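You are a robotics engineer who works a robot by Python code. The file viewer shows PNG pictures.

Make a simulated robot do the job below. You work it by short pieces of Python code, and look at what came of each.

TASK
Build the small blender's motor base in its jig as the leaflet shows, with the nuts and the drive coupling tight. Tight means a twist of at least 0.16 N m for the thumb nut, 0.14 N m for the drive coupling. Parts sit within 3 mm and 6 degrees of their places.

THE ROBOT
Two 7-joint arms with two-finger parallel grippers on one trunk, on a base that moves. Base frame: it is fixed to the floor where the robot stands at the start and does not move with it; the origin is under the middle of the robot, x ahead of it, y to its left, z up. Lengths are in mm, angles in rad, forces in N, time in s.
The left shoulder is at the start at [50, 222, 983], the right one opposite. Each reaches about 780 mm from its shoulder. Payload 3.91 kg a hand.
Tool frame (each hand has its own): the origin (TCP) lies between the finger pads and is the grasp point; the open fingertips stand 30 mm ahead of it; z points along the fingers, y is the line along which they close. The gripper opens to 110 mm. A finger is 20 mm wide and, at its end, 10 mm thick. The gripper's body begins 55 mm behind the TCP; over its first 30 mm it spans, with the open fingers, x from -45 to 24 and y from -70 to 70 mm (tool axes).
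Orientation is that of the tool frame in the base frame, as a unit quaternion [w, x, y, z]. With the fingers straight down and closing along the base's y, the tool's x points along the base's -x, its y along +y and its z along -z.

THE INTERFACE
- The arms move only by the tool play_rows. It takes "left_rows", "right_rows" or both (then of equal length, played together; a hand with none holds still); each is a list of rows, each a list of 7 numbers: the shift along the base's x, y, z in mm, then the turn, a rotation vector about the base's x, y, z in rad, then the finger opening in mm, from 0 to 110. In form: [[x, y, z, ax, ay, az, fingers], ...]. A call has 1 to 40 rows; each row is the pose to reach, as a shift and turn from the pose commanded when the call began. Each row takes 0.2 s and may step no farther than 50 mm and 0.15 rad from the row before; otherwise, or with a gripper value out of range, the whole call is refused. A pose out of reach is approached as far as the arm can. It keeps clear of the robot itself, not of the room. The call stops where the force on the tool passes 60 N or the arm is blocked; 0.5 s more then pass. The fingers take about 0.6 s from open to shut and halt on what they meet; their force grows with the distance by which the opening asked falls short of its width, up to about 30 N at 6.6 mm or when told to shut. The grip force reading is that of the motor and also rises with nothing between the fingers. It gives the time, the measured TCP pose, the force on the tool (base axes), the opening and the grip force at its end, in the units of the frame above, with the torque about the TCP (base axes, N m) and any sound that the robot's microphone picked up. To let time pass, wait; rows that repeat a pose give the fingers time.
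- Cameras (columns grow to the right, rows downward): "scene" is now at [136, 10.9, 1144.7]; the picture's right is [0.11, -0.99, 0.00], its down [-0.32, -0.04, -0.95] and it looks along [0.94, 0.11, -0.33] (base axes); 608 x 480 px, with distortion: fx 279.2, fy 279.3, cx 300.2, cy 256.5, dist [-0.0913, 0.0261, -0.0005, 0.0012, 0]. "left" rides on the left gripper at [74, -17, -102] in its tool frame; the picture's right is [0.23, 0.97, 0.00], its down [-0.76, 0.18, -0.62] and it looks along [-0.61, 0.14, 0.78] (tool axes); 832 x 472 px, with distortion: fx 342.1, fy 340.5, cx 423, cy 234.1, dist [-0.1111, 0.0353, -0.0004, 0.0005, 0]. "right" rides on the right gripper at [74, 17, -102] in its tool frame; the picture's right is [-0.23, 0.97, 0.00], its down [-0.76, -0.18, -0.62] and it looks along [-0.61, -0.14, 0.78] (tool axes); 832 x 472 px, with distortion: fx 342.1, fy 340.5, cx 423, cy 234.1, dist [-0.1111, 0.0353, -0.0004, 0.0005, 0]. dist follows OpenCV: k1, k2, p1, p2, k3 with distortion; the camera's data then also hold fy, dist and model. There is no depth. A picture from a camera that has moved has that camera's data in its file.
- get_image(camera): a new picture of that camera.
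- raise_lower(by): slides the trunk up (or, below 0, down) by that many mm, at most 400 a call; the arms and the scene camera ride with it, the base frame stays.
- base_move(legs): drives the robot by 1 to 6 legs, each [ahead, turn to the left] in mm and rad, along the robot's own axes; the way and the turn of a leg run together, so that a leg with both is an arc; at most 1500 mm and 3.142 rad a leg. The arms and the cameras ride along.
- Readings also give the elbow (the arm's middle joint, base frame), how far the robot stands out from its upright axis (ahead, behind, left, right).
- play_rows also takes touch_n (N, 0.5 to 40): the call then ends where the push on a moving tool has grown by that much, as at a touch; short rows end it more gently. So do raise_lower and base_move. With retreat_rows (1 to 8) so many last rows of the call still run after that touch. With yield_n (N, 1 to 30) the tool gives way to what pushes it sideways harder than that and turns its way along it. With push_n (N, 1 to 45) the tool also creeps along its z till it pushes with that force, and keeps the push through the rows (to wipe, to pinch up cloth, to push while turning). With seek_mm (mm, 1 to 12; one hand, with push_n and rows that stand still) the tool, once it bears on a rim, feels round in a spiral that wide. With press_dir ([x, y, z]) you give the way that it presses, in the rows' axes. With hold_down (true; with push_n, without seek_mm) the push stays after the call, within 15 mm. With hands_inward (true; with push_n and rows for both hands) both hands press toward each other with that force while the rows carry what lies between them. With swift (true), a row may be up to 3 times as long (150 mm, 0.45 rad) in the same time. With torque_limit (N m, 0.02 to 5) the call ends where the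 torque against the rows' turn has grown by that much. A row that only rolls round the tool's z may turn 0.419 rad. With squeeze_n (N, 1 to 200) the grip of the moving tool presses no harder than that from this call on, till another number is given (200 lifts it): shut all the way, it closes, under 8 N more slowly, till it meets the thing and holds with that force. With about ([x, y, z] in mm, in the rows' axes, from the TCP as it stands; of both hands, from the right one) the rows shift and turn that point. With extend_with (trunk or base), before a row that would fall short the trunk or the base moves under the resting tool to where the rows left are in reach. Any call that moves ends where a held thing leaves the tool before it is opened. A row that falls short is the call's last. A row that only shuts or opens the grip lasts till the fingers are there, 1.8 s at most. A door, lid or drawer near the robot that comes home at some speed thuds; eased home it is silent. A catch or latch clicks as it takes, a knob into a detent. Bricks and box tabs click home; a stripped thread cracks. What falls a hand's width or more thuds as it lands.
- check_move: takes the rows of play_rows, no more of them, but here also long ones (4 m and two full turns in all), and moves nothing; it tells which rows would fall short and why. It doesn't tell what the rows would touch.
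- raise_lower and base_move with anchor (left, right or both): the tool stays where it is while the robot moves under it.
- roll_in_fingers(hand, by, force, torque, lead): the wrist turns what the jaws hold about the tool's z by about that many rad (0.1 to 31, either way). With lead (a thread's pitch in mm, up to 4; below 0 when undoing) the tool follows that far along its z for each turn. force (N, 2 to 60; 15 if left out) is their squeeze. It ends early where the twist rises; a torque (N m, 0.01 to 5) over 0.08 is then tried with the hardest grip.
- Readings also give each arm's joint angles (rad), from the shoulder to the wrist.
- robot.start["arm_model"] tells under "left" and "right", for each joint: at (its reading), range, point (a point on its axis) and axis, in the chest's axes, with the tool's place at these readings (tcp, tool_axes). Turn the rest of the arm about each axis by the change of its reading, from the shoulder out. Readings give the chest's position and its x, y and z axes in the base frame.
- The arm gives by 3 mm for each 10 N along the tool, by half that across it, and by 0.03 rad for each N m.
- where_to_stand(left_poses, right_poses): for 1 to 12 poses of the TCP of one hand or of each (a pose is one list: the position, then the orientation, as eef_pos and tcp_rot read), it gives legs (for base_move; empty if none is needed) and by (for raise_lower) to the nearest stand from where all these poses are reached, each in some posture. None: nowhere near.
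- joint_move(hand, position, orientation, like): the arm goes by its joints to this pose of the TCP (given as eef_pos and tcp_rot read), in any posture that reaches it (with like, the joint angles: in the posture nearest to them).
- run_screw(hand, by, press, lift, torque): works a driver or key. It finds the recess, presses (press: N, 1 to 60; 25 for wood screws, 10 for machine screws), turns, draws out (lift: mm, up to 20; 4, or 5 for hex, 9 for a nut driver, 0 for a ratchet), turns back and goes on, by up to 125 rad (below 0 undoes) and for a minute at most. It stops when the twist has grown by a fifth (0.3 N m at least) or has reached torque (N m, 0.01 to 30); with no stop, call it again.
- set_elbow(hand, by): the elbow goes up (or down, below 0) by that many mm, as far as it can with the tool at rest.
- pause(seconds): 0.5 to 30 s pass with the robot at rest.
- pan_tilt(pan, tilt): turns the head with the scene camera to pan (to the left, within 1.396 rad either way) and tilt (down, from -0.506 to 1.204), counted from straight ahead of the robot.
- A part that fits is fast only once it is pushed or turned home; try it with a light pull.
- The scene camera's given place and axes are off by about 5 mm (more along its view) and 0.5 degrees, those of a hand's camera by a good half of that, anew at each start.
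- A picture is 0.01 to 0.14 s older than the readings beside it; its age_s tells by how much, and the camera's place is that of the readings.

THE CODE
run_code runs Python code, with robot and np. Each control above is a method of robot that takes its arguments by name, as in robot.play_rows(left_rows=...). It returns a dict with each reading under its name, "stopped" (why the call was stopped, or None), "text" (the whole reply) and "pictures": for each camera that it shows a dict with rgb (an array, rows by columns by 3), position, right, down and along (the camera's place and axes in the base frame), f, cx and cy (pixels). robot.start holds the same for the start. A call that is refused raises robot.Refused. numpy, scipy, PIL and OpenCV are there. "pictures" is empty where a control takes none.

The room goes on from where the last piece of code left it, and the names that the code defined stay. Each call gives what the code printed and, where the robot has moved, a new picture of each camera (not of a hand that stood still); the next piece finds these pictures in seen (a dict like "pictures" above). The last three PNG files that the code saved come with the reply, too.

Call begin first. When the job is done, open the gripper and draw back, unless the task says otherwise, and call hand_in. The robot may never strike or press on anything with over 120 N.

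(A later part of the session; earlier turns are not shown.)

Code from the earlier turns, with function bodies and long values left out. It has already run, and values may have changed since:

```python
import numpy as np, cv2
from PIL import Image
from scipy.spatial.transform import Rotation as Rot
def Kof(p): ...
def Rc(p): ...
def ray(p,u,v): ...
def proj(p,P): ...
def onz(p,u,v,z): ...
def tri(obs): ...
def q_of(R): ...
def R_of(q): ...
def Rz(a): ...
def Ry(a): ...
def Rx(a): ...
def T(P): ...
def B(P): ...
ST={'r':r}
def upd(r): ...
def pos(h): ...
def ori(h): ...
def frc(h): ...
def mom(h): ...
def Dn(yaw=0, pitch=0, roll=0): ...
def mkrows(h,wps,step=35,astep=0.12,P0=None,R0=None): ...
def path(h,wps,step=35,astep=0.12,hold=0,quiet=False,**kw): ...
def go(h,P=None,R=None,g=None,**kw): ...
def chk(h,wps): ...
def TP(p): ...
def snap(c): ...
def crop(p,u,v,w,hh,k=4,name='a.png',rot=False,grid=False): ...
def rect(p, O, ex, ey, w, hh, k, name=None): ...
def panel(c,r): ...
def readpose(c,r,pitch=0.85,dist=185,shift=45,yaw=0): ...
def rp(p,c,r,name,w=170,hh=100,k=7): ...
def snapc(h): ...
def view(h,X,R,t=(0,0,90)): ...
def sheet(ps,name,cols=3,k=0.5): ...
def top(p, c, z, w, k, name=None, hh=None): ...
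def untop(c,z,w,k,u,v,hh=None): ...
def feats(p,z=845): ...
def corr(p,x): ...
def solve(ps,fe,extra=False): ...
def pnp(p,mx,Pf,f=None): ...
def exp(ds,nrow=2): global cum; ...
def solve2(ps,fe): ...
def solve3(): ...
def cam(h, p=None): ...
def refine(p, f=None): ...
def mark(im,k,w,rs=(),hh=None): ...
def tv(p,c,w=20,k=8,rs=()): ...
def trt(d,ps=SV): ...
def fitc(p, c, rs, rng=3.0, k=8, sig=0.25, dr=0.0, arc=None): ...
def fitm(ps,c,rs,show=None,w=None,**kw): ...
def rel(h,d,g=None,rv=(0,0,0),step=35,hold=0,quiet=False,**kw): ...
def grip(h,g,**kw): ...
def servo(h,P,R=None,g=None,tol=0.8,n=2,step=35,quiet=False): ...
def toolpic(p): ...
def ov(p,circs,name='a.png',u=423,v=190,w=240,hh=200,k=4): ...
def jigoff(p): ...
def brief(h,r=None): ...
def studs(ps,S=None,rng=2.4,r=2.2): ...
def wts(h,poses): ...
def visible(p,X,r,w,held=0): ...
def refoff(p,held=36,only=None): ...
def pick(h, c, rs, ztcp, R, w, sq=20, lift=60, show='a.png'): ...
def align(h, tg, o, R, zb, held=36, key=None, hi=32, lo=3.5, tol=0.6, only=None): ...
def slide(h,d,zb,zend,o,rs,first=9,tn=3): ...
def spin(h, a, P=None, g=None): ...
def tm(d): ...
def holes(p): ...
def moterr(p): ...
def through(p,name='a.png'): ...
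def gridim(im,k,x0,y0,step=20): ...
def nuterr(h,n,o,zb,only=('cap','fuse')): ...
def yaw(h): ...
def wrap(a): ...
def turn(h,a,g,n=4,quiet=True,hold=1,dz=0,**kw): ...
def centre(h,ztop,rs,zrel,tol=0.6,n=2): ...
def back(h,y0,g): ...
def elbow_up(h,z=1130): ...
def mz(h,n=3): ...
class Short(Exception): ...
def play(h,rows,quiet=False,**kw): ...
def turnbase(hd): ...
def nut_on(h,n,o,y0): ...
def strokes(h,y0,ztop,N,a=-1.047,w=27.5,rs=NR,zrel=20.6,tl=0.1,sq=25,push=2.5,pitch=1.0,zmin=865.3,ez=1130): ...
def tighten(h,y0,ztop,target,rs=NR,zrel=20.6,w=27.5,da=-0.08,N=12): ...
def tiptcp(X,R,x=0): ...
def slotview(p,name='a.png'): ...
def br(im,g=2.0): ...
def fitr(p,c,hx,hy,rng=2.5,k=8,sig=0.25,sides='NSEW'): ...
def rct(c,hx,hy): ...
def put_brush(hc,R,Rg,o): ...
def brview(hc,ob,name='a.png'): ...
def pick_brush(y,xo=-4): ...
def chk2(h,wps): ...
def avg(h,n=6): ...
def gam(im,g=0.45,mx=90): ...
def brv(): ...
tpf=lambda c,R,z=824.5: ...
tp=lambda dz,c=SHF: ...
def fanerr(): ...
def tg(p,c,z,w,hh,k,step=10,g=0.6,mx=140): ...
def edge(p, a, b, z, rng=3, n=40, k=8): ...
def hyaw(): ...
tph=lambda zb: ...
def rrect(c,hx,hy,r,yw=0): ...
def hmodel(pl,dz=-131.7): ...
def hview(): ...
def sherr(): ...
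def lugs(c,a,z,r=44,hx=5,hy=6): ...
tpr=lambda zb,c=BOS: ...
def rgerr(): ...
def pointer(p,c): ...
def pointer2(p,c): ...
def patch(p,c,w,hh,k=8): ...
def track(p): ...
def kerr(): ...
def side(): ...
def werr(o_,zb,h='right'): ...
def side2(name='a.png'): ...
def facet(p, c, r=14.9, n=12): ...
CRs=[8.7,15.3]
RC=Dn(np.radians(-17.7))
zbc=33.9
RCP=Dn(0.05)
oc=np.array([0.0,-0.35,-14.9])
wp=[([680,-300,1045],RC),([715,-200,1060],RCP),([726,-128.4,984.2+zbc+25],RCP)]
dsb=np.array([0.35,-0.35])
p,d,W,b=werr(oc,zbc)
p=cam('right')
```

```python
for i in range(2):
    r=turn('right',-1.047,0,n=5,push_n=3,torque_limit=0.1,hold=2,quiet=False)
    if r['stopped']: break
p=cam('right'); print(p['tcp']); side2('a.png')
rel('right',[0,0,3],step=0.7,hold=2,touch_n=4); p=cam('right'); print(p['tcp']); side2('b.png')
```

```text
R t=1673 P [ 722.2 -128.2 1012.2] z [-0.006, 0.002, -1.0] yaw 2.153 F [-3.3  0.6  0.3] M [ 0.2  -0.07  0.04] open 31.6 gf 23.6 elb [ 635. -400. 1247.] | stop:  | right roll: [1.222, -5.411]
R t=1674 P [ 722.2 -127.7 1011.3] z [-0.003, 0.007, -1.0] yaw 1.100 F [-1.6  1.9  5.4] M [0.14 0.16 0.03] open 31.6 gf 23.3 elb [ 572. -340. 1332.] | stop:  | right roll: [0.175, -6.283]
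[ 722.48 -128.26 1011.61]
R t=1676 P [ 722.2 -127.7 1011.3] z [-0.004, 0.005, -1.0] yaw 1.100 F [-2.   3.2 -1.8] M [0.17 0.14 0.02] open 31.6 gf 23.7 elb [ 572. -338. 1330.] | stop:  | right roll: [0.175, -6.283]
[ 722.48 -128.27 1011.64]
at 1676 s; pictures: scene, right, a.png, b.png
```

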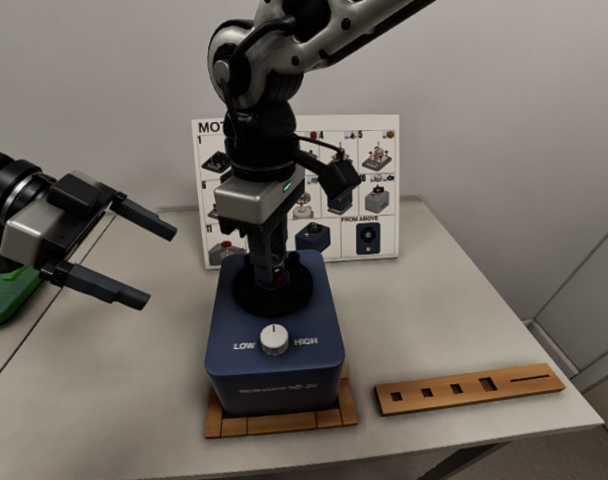

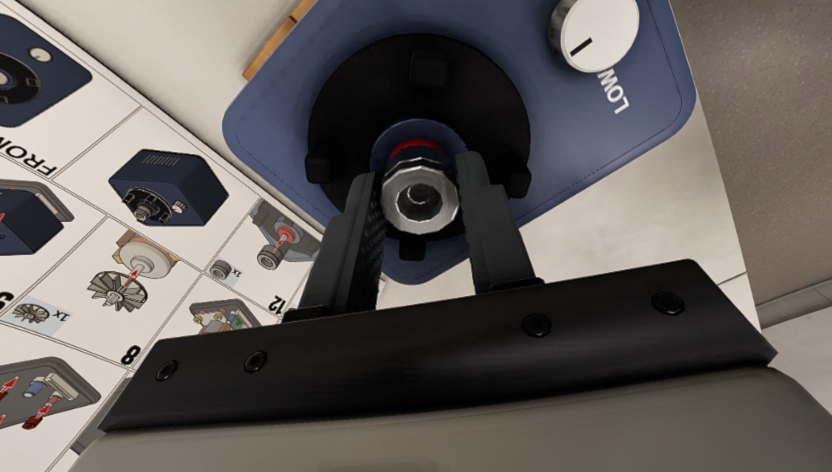

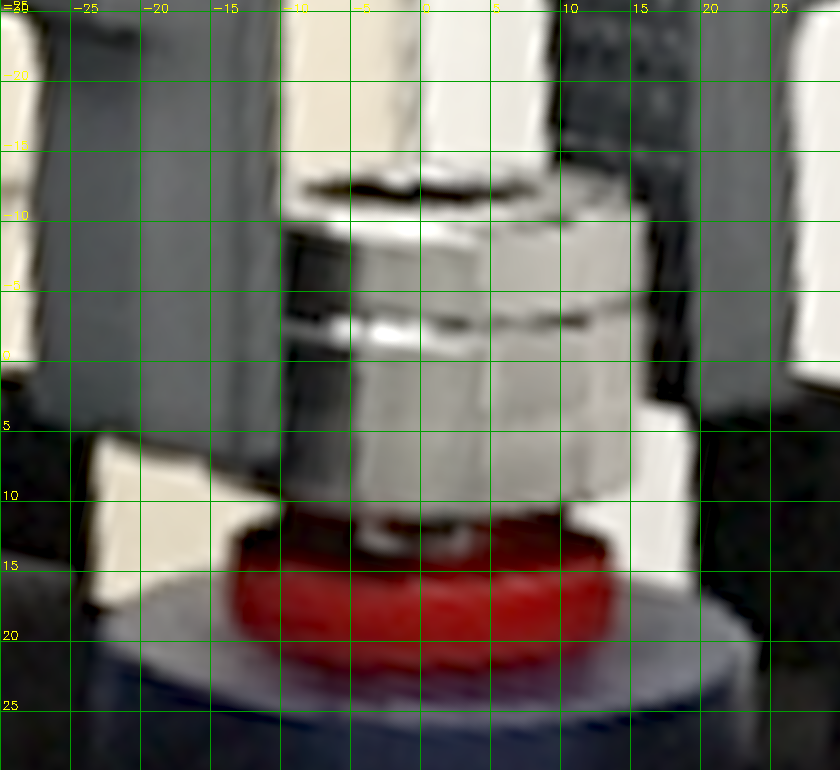

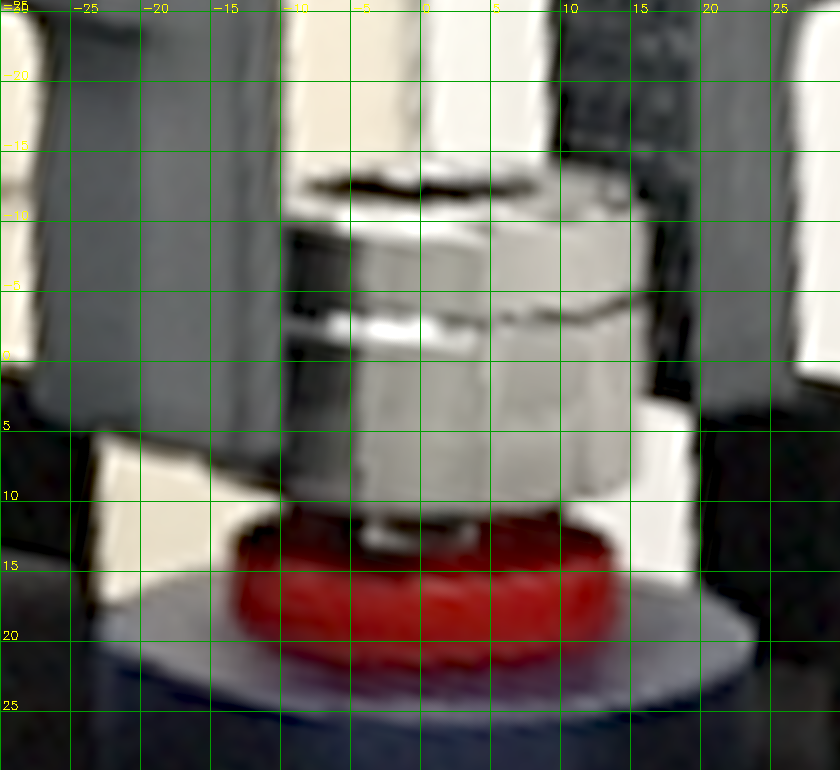

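```python
rel('right',[0,0,1.5],step=0.7,hold=2); 
rel('right',[0,0,-1.5],step=0.7,hold=2)
grip('right',40); side2('a.png'); ya=yaw('right'); print(ya)
```

```text
R t=1677 P [ 722.2 -127.7 1011.3] z [-0.004, 0.005, -1.0] yaw 1.100 F [ 0.5  3.7 -6.1] M [0.16 0.1  0.01] open 31.6 gf 23.2 elb [ 572. -338. 1330.] | stop:  | right roll: [0.175, -6.283]
R t=1678 P [ 722.2 -127.7 1011.3] z [-0.005, 0.002, -1.0] yaw 1.103 F [-0.9  2.4 -2. ] M [ 0.11  0.16 -0.04] open 31.6 gf 23.6 elb [ 572. -338. 1330.] | stop:  | right roll: [0.175, -6.283]
R t=1679 P [ 722.4 -129.5 1011.1] z [-0.007, 0.006, -1.0] yaw 1.100 F [ 0.5  0.3 -0.5] M [ 0.01 -0.    0.04] open 40.4 gf 0.0 elb [ 572. -338. 1333.] | stop:  | right roll: [0.175, -6.283]
1.0998134883092325
at 1679 s; pictures: scene, right, a.png
```

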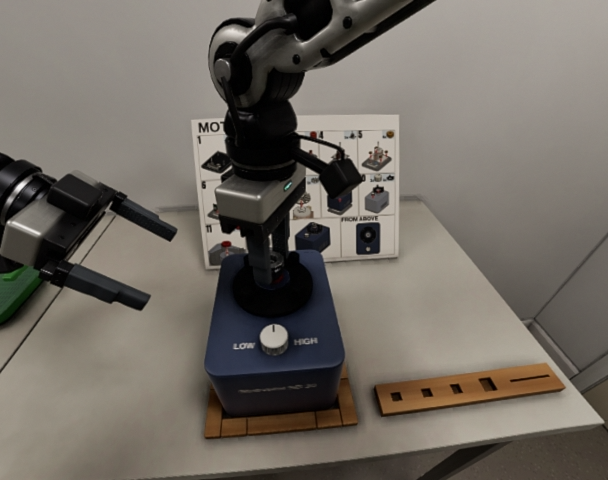

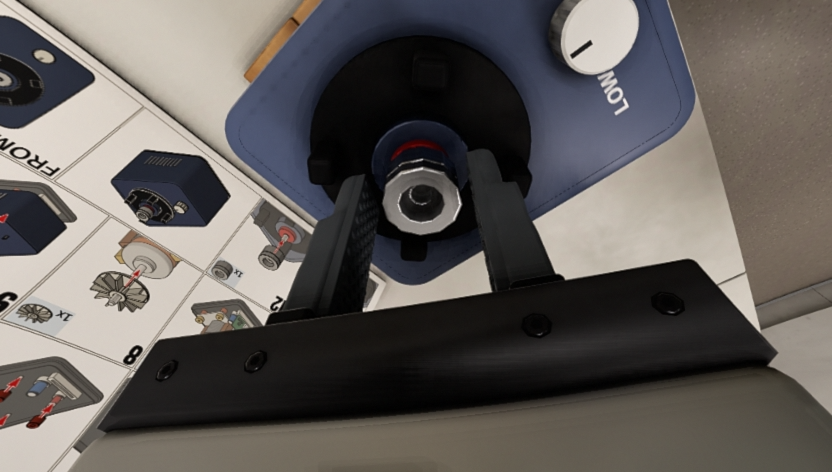

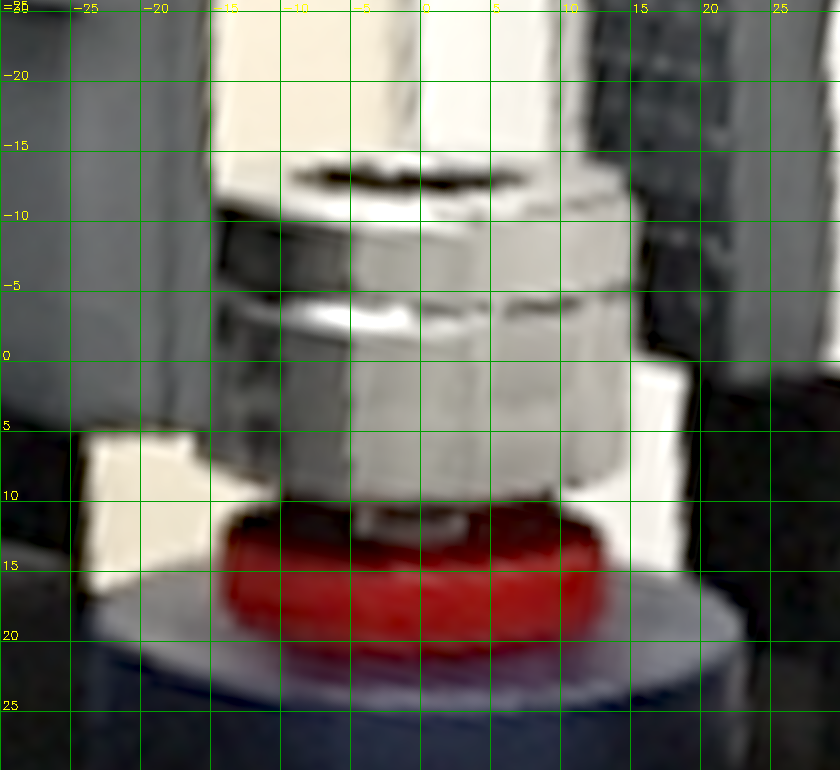

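```python
def rollto(h,a,g):
    n=int(np.ceil(abs(a)/0.33)); rows=[[0,0,0,0,0,float(a*i/n),g] for i in range(1,n+1)]; play(h,rows+[rows[-1]],quiet=True)
rollto('right',2.618,42); brief('right'); rollto('right',2.618,42); brief('right')
ZC=996.0; Y0=0.055; TOT=5.236
def cstroke(N,a=-np.pi,tl=0.09):
    global ZC,TOT
    h='right'
    for i in range(N):
        e=wrap(Y0-yaw(h))
        if abs(e)>2.5: rollto(h,1.5,42)
        back(h,Y0,42)
        if ST['r'][h+'_elbow'][2]<1110: elbow_up(h,1170)
        o,p=centre(h,ZC,CRs,14.9,tol=0.6,n=2)
        grip(h,0,squeeze_n=25,quiet=True); z0=pos(h)[2]; op=ST['r'][h+'_opening']; y1=yaw(h)
        r=turn(h,a,0,n=int(np.ceil(abs(a)/0.21)),push_n=2.5,torque_limit=tl,hold=2)
        da=(y1-yaw(h)+0.5)%(2*np.pi)-0.5; TOT+=da
        print(i,'off',o[:2],op,'z %.1f->%.1f'%(z0,pos(h)[2]),'da %.2f tot %.2f turns'%(da,TOT/6.283),'F',frc(h).round(0),'Mz %.2f'%mom(h)[2],(r['stopped'] or '')[:80],*[l for l in r['text'].split('\n') if 'heard' in l])
        ZC=max(991.3,ZC-1.25*da/6.283); grip(h,42,quiet=True)
        if r['stopped']: return True
    return False
cstroke(3); side2()
```

```text
R t=1681 P [ 722.8 -129.2 1011.1] z [0.003, -0.004, -1.0] yaw -2.560 F [-0.6  0.5 -0.1] M [ 0.03 -0.01  0.01] open 42.0 gf 0.1 elb [ 635. -399. 1251.] | stop:  | right roll: [2.793, -3.84]
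R t=1683 P [ 722.9 -128.9 1011.8] z [-0.002, 0.004, -1.0] yaw 0.053 F [ 0.  -0.7  0.1] M [-0.02  0.01 -0.02] open 42.0 gf 0.0 elb [ 659. -413. 1192.] | stop:  | right roll: [5.411, -1.222]
0 off [-0.6  0.1] 30.5 z 1010.9->1009.5 da 3.14 tot 1.33 turns F [ 0. -0.  2.] Mz 0.04 
1 off [0.6 0.4] 29.2 z 1011.3->1009.8 da 3.14 tot 1.83 turns F [ 0. -1.  4.] Mz 0.06 
2 off [0.2 0.2] 29.1 z 1010.3->1008.9 da 3.15 tot 2.33 turns F [-2.  0.  3.] Mz 0.04
at 1709 s; pictures: scene, right, a.png
```

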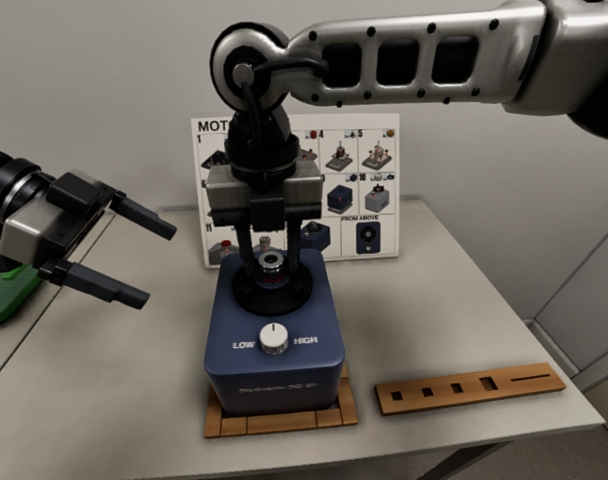

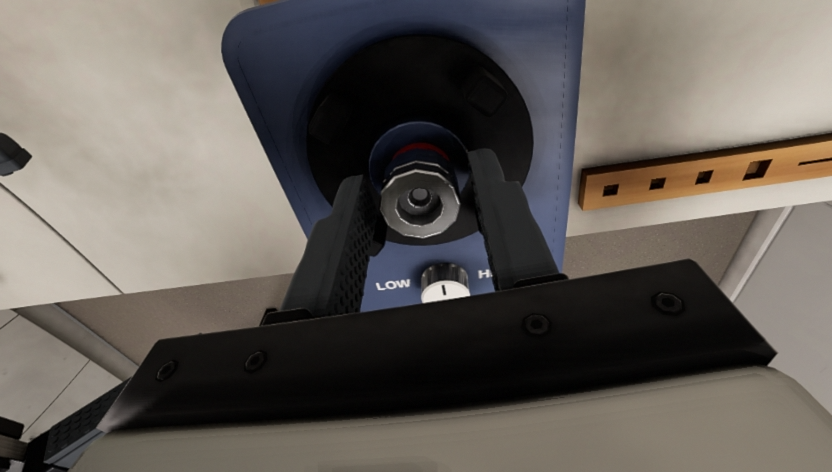

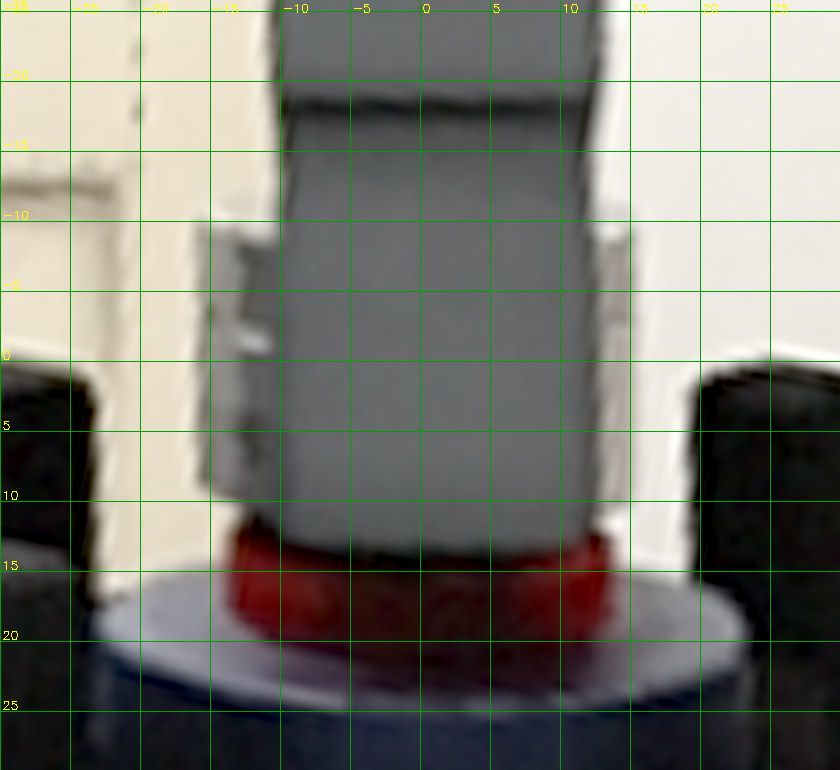

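```python
done=cstroke(3); side2(); print(done)
```

```text
0 off [0.1 0.2] 29.3 z 1007.0->1005.9 da 3.15 tot 2.84 turns F [-2.  0.  3.] Mz -0.01 
1 off [0.3 0.2] 29.4 z 1008.7->1007.8 da 3.14 tot 3.34 turns F [2. 1. 2.] Mz 0.05 
2 off [0.1 0.3] 29.3 z 1007.3->1006.8 da 3.15 tot 3.84 turns F [0. 0. 3.] Mz 0.05 
False
at 1736 s; pictures: scene, a.png
```

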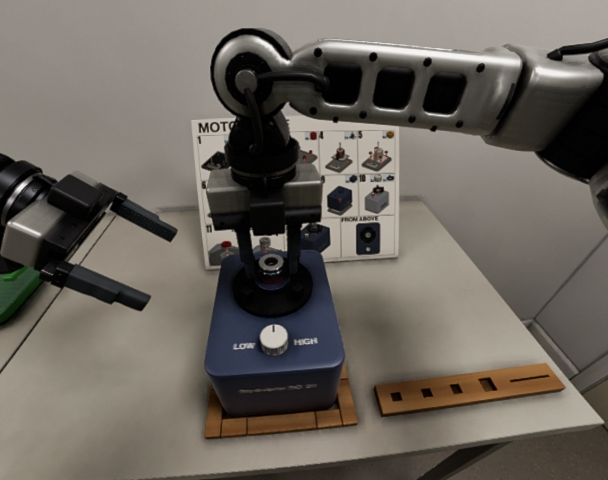

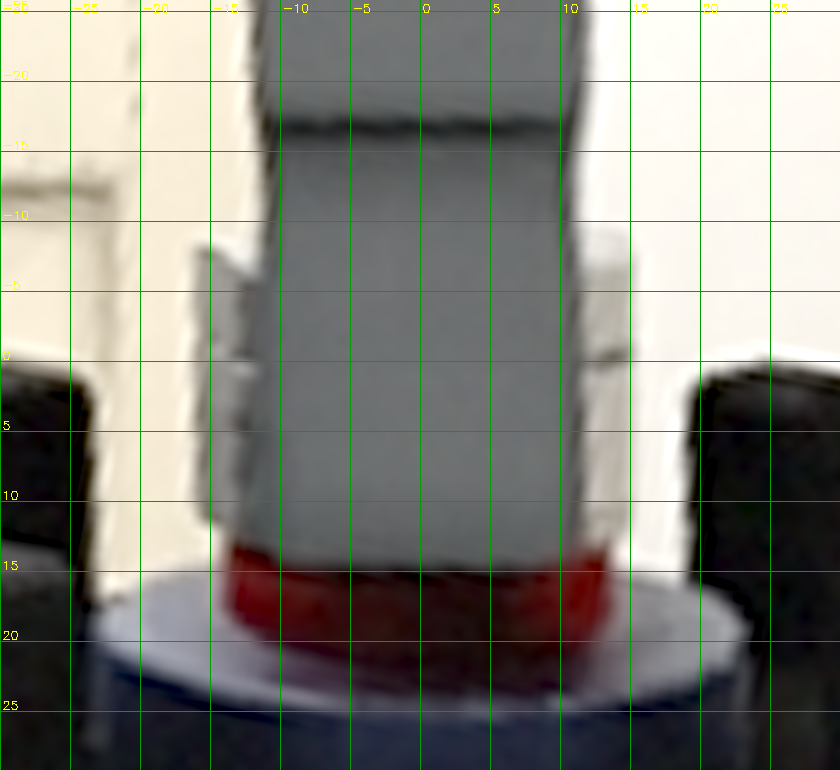

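```python
done=cstroke(6,a=-1.047,tl=0.08); side2(); print(done)
```

```text
0 off [-0.5 -0.6] 29.5 z 1007.2->1006.7 da 0.86 tot 3.97 turns F [1. 1. 0.] Mz -0.14 stopped in row 6 (right hand): the torque grew by the amount asked; the commande
True
at 1744 s; pictures: scene, right, a.png
```

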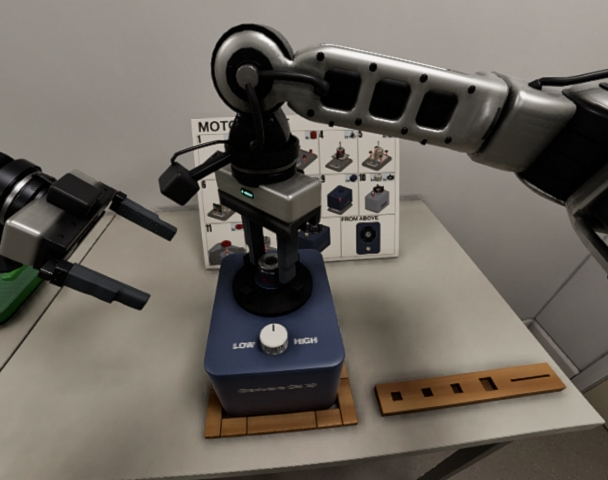

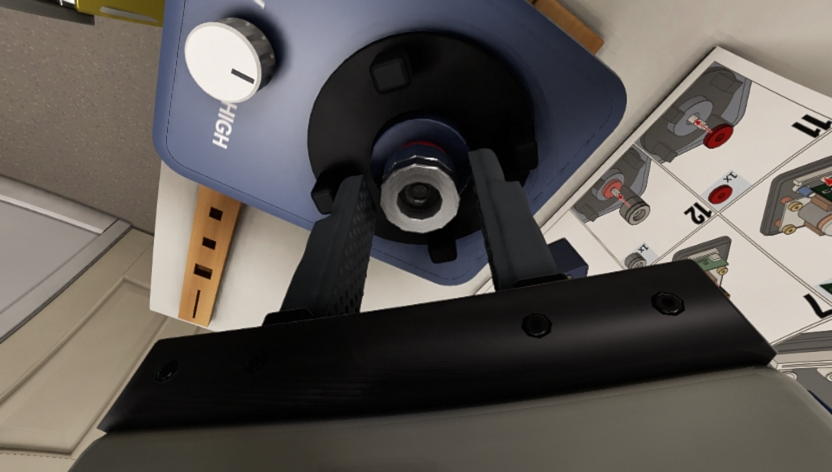

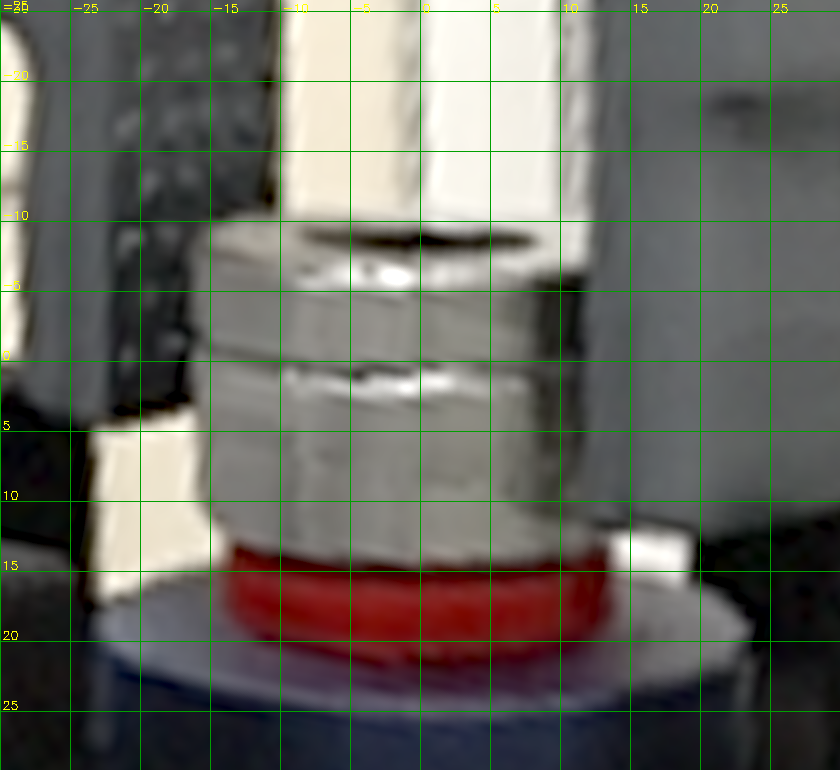

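```python
ZC=992.3
p=cam('right'); q=toolpic(p); o_=fitc(q,[0,-0.4,ZC-p['tcp'][2]],CRs); fa=facet(q,o_,8.7); print(o_,fa,facet(q,o_,15.3))
yt=yaw('right')+np.radians(fa[0])+np.pi/6
ok_=tighten('right',yt,ZC,0.2,rs=CRs,zrel=14.9,w=42,da=-0.08,N=12); print(ok_)
```

```text
[ -0.3   -0.2  -15.26] (np.float64(6.675638599488181), np.float64(0.5316051220685065)) (np.float64(7.699686765226112), np.float64(0.4275330207217105))
start [-0.5  0.2] 30.1 Mz0 0.030
  a -0.078 30.1 Mz 0.14 [ 0. -1. -0.]
  a -0.156 30.1 Mz 0.25 [ 1. -1.  0.]
  a -0.232 30.1 Mz 0.27 [-0. -0. -1.]
True
at 1748 s; pictures: scene, right
```

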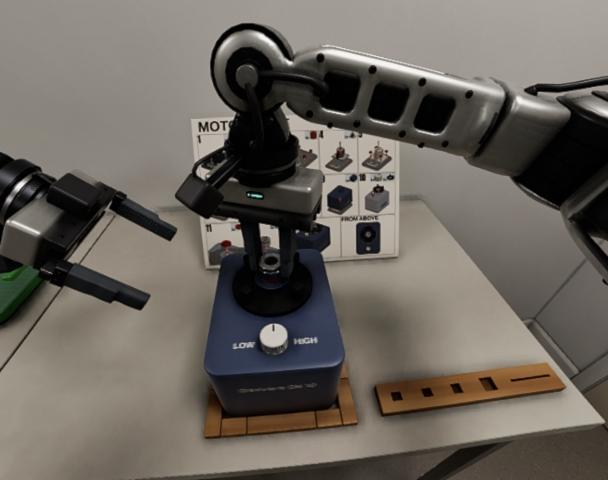

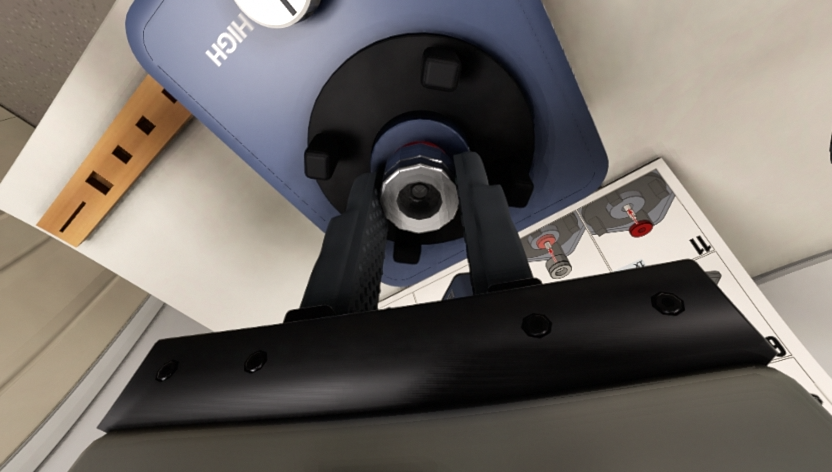

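```python
upd(robot.pause(seconds=1.0)); print(ST['r']['text'][-900:]); brief('right')
p=cam('right'); q=toolpic(p); o_=fitc(q,[0,-0.4,ZC-p['tcp'][2]],CRs); print(o_,facet(q,o_,8.7),facet(q,o_,15.3))
print([round(mom('right')[2],3) for i in range(1)]); side2()
```

```text
ot: [0.32, 0.572, 0.71, -0.257]
left_contact_force: [0.0, 0.1, -0.4]
left_mean force: [0.06, 0.26, -0.25]
left_moment: [0.01, -0.01, 0.01]
left_opening: 109.1
left_finger_force: 0.0
left_joint angles: [2.094, 1.14, -2.04, 1.995, -0.67, 0.956, 2.1]
left_elbow: [408.6, 456.9, 1165.0]
right_eef_pos: [733.1, 31.9, 1006.9]
right_tcp_rot: [-0.001, 0.09, 0.996, 0.0]
right_contact_force: [-0.1, -1.1, -0.5]
right_mean force: [0.25, 0.07, 0.0]
right_moment: [0.02, 0.0, 0.18]
right_opening: 30.1
right_finger_force: 30.3
right_joint angles: [1.7, 0.265, -1.412, 1.686, -1.422, 1.747, -1.292]
right_elbow: [743.2, -250.1, 1144.2]
trunk travel left (down, up): [-345.0, 137.0]
robot x, y, heading: [347.6, -52.0, 0.227]
stands out: [460.0, 293.0, 554.0, 338.0]
chest position: [347.8, -54.6, 1103.5]
chest axes: [[0.9743, 0.2252, 0.0], [-0.2252, 0.9743, 0.0], [0.0, 0.0, 1.0]]
head pan, tilt: [-0.098, 0.698]
R t=1749 P [ 722.4 -128.9 1006.9] z [-0.002, 0.001, -1.0] yaw -0.400 F [-0.3 -1.1 -0.5] M [ 0.02 -0.    0.18] open 30.1 gf 30.3 elb [ 671. -406. 1144.] | stop:  | 
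[ -0.4   -0.3  -15.22] (np.float64(-0.07819168723020938), np.float64(0.4537555356835719)) (np.float64(0.8185715742318433), np.float64(0.39556071098336554))
[np.float64(0.18)]
at 1749 s; pictures: scene, a.png
```

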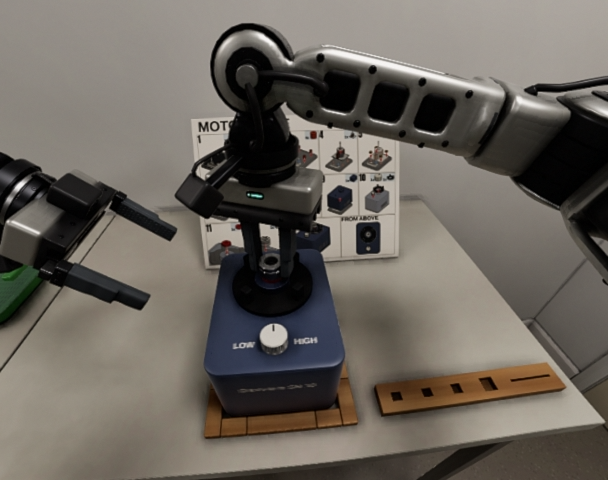

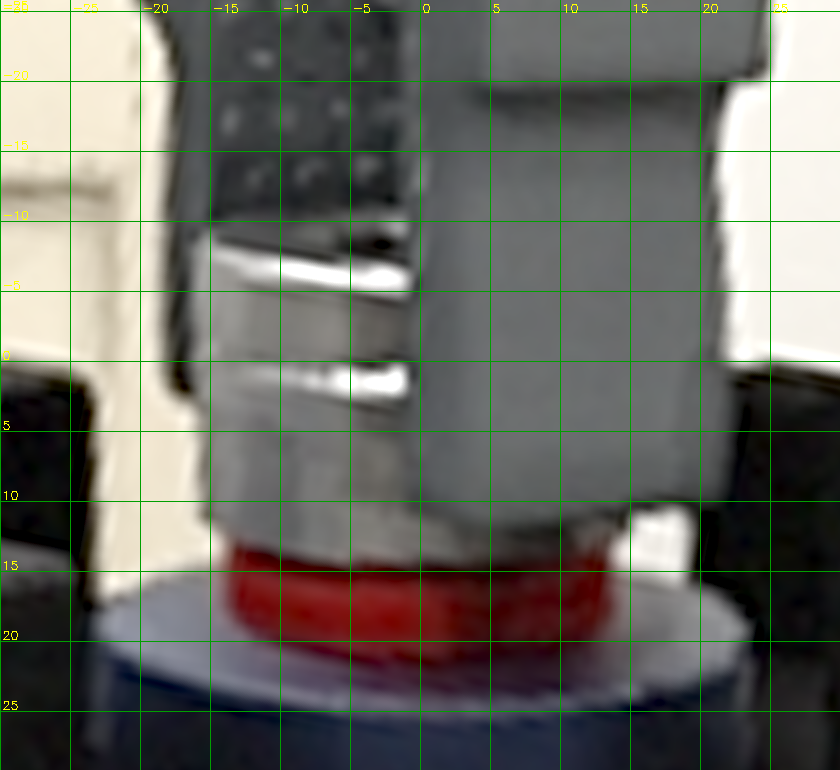

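```python
print('rest',mz('right',4))
for i in range(3):
    turn('right',-0.03,0,n=2,hold=0); print('Mz %.2f'%mom('right')[2],'yaw %.3f'%yaw('right'),*[l for l in ST['r']['text'].split('\n') if 'heard' in l])
    if mom('right')[2]>0.3: break
print('rest',mz('right',3))
p=cam('right'); q=toolpic(p); o_=fitc(q,[0,-0.4,ZC-p['tcp'][2]],CRs); print(o_,facet(q,o_,8.7))
```

```text
rest 0.2075
Mz 0.26 yaw -0.428
Mz 0.25 yaw -0.457
Mz 0.56 yaw -0.481
rest 0.5133333333333333
[ -0.4   -0.3  -15.29] (np.float64(-0.11617936211928594), np.float64(0.5050160343291159))
at 1753 s; pictures: scene, right
```

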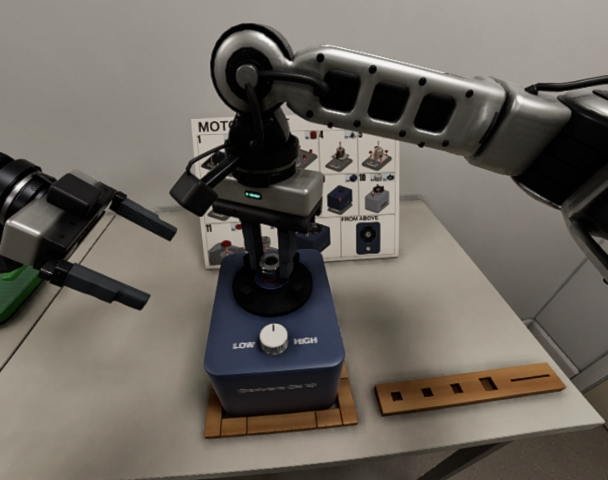

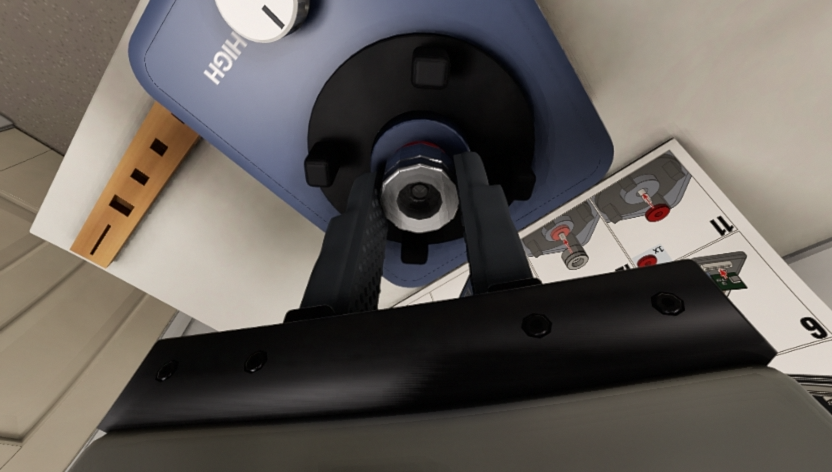

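```python
r=grip('right',44); print([l for l in r['text'].split('\n') if 'heard' in l])
rel('right',[0,0,24],step=6,quiet=True); rel('right',[0,0,40],step=20,hold=1); side2('b.png')
go('right',[705,-135,1075],Dn(-0.1,-0.1),100,hold=1); p=cam('right'); FIN=[p]
im=gridim(gam(top(p,[698.5,-128.3],948.5,190,4,hh=230).astype(float),0.6,200),4,-95,-115,20); Image.fromarray(im).save('a.png')
```

```text
R t=1754 P [ 721.7 -127.6 1005.5] z [-0.001, -0.002, -1.0] yaw -0.497 F [ 0.2 -0.   0. ] M [-0.02  0.01 -0.01] open 44.5 gf 0.1 elb [ 670. -407. 1145.] | stop:  | right roll: [4.887, -1.745]
[]
R t=1756 P [ 722.8 -130.1 1070.8] z [-0.001, -0.002, -1.0] yaw -0.497 F [-0.1  0.3  0.4] M [-0.01 -0.03  0.  ] open 44.5 gf 0.0 elb [ 659. -405. 1195.] | stop:  | right roll: [4.887, -1.745]
R t=1758 P [ 704.6 -134.3 1074.4] z [-0.099, 0.012, -0.995] yaw -0.100 F [ 0.3 -0.5  0.3] M [ 0.01 -0.01  0.02] open 100.1 gf 0.1 elb [ 659. -407. 1195.] | stop:  | right roll: [5.411, -1.396]
at 1758 s; pictures: scene, right, b.png, a.png
```

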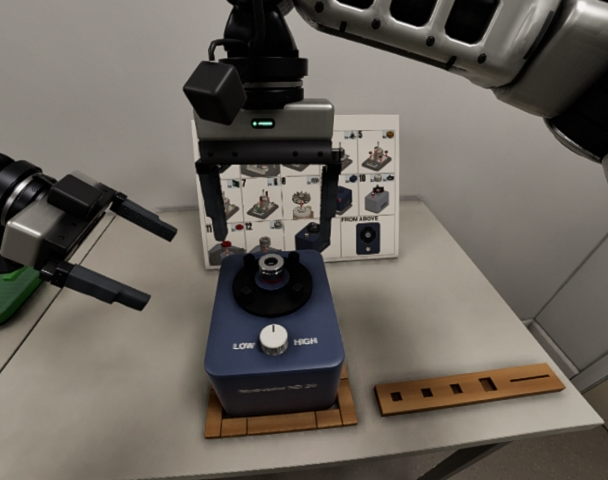

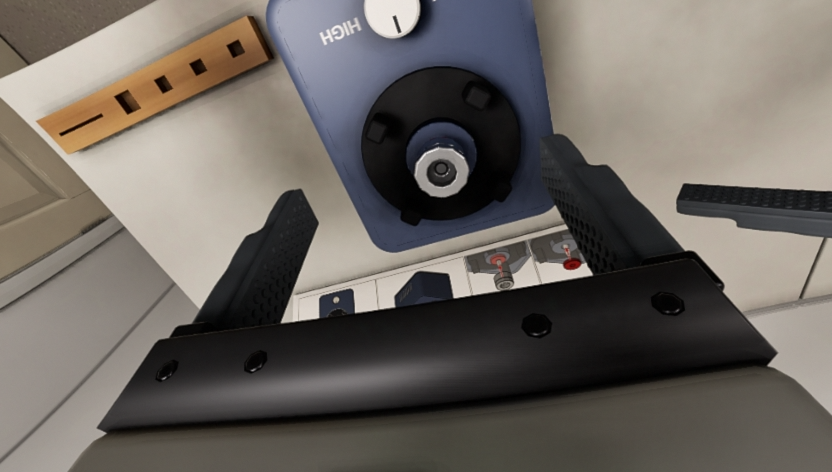

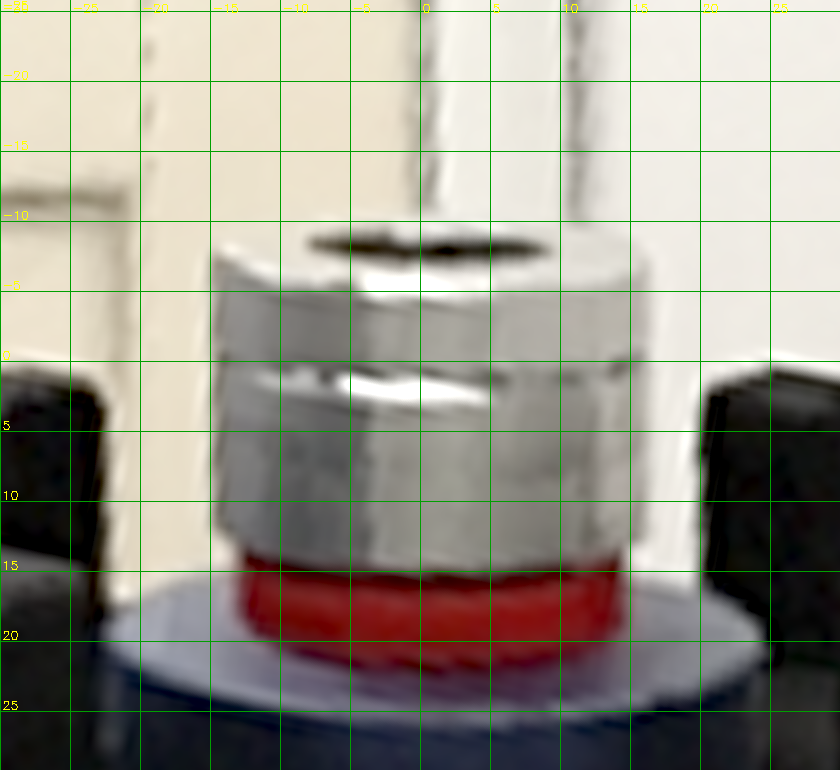

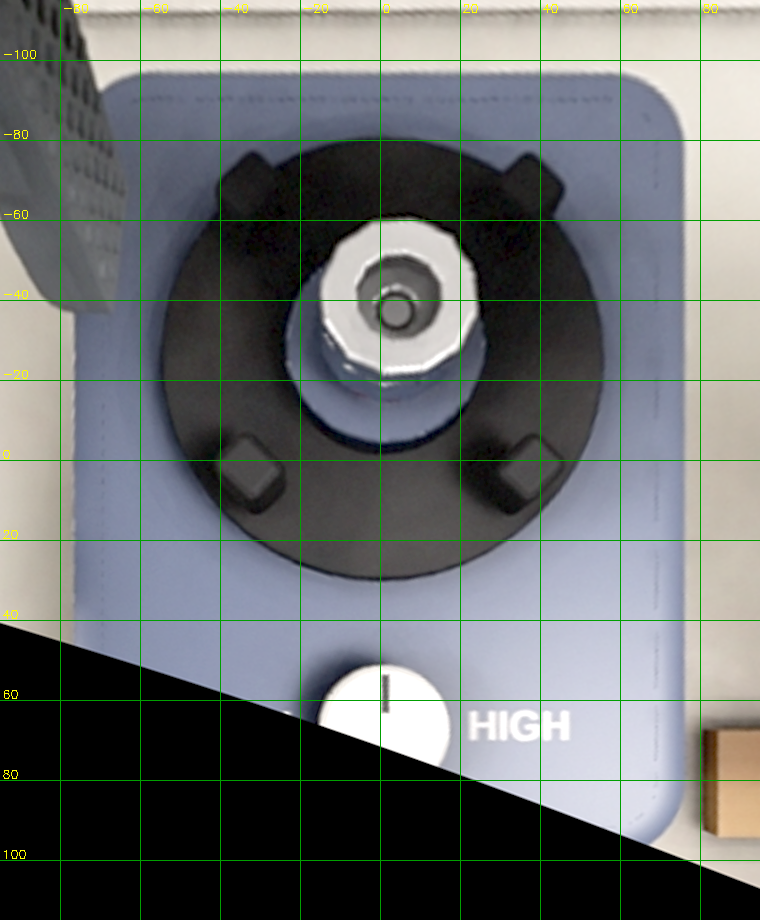

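```python
go('right',[690,-380,1060],Dn(-0.3,0.0),110,hold=1)
go('left',[690,110,1000],Dn(-np.pi/2,0.55),110,hold=1); pl=cam('left'); FIN.append(pl)
im=gam(pl['rgb'].astype(float),0.6,220)[::-1,::-1]; Image.fromarray(cv2.resize(im[140:,150:700],None,fx=2.2,fy=2.2,interpolation=cv2.INTER_CUBIC)).save('a.png')
go('left',[680,170,1070],Dn(-np.pi/2,0.2),110,hold=1)
s=snap('scene'); Image.fromarray(cv2.resize(s['rgb'],None,fx=2.2,fy=2.2,interpolation=cv2.INTER_CUBIC)).save('b.png')
```

```text
R t=1760 P [ 691.2 -381.4 1060.1] z [-0.003, -0.003, -1.0] yaw -0.298 F [ 0.   0.2 -0.1] M [-0.02 -0.04 -0.02] open 109.7 gf 0.0 elb [ 529. -601. 1162.] | stop:  | right roll: [4.887, -1.222]
L t=1761 P [ 689.6  108.7 1000. ] z [0.003, -0.521, -0.854] yaw -1.571 F [0.1 0.1 0.2] M [-0.    0.03 -0.01] open 109.1 gf 0.0 elb [ 453.  379. 1150.] | stop:  | left roll: [5.236, -0.873]
L t=1762 P [ 680.5  169.3 1072.9] z [-0.001, -0.202, -0.979] yaw -1.573 F [0.1 0.2 0.3] M [-0.03  0.02  0.01] open 109.1 gf 0.2 elb [ 453.  372. 1183.] | stop:  | left roll: [5.236, -0.698]
at 1762 s; pictures: scene, right, left, a.png, b.png
```

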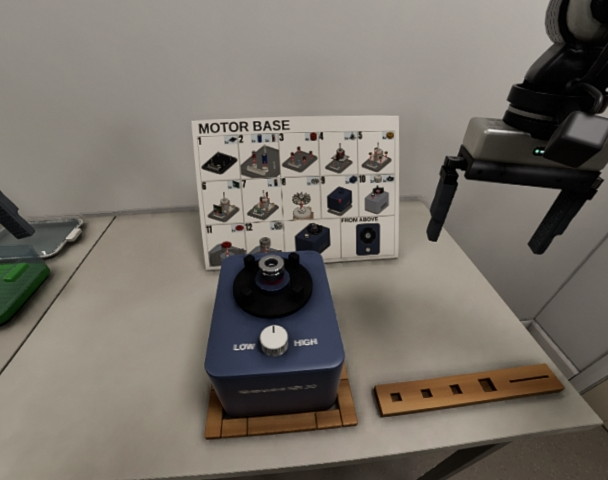

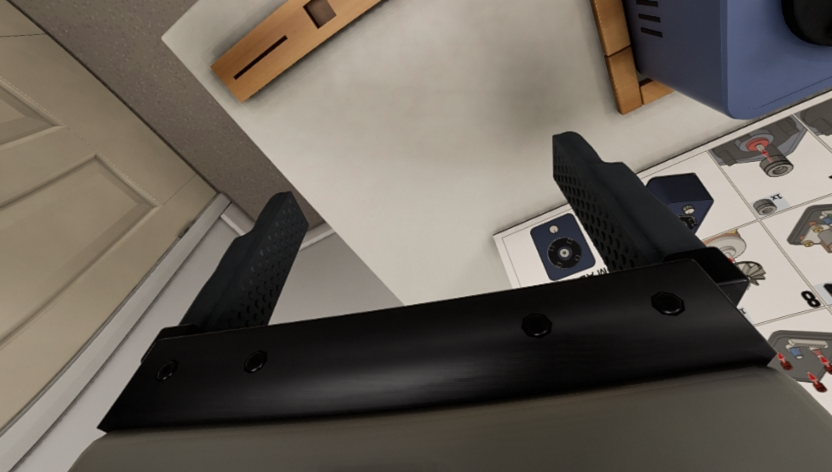

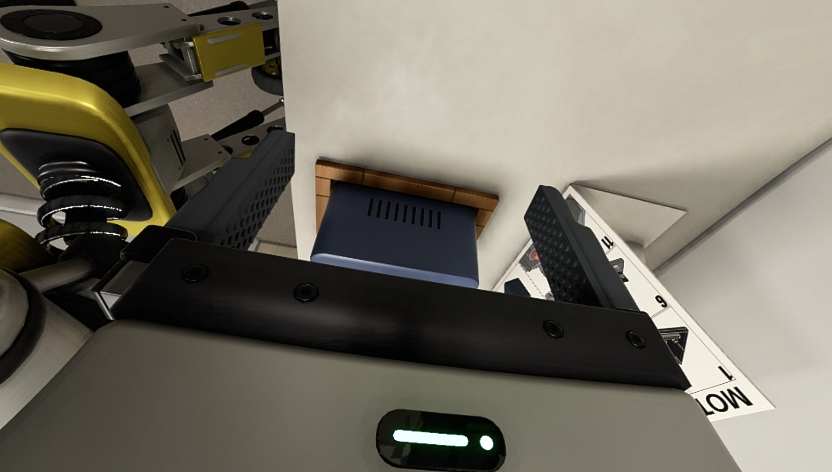

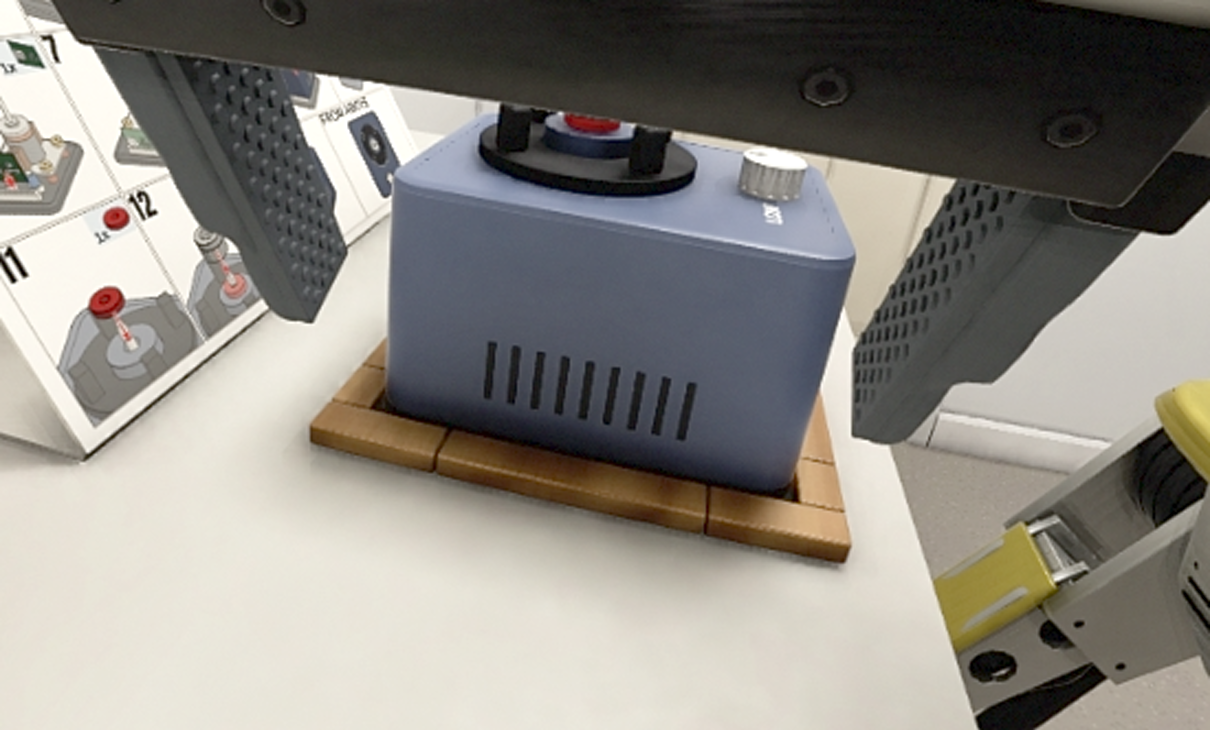

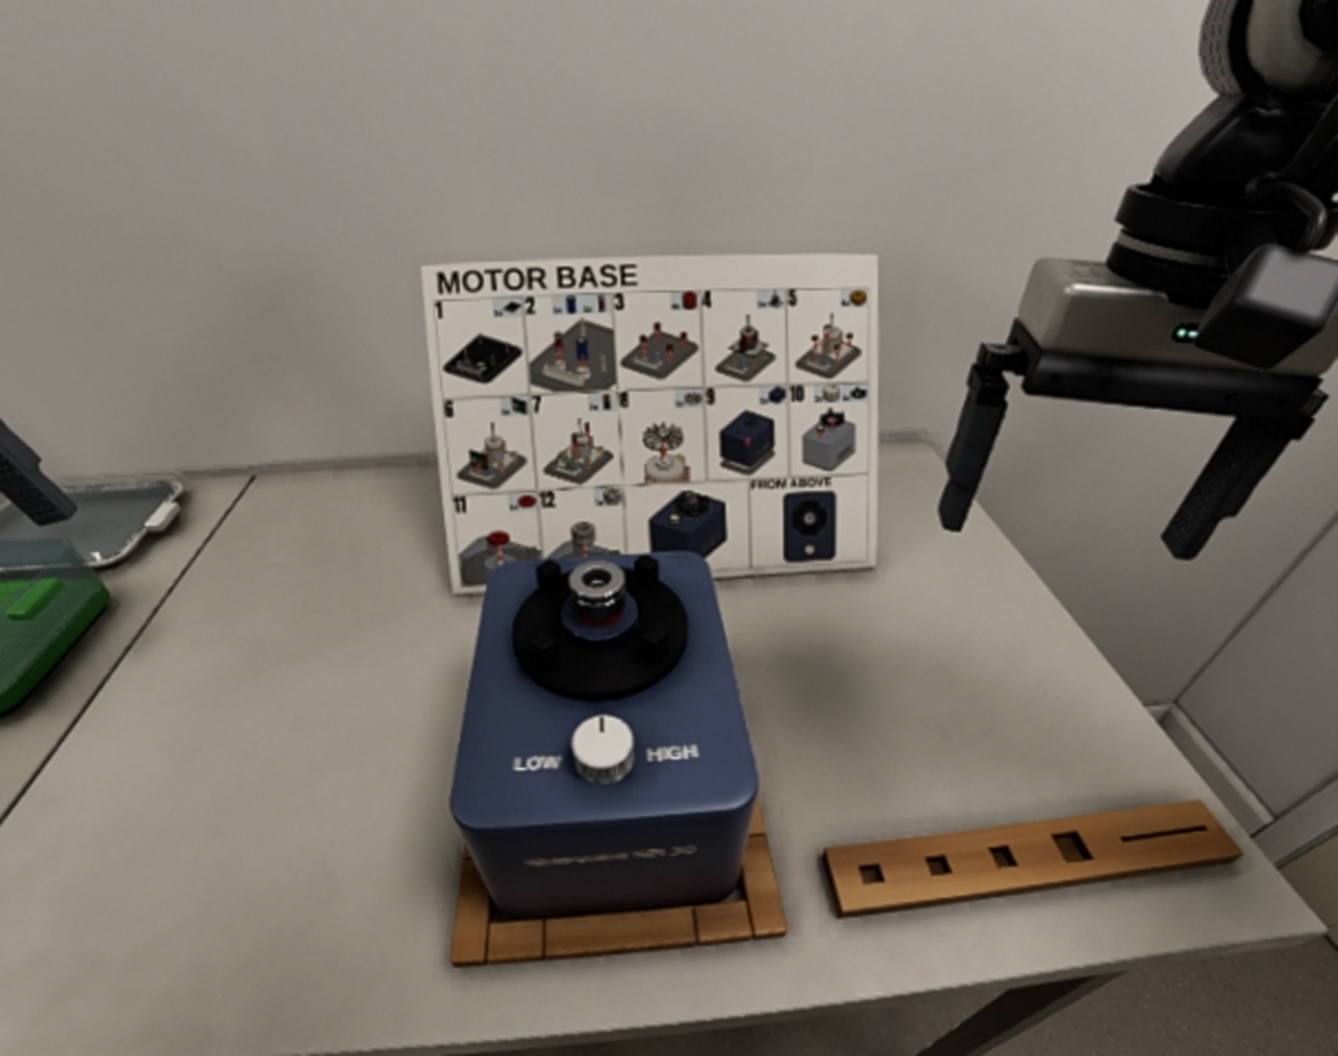

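Request:
hand_in()

```text
Handed in.
```

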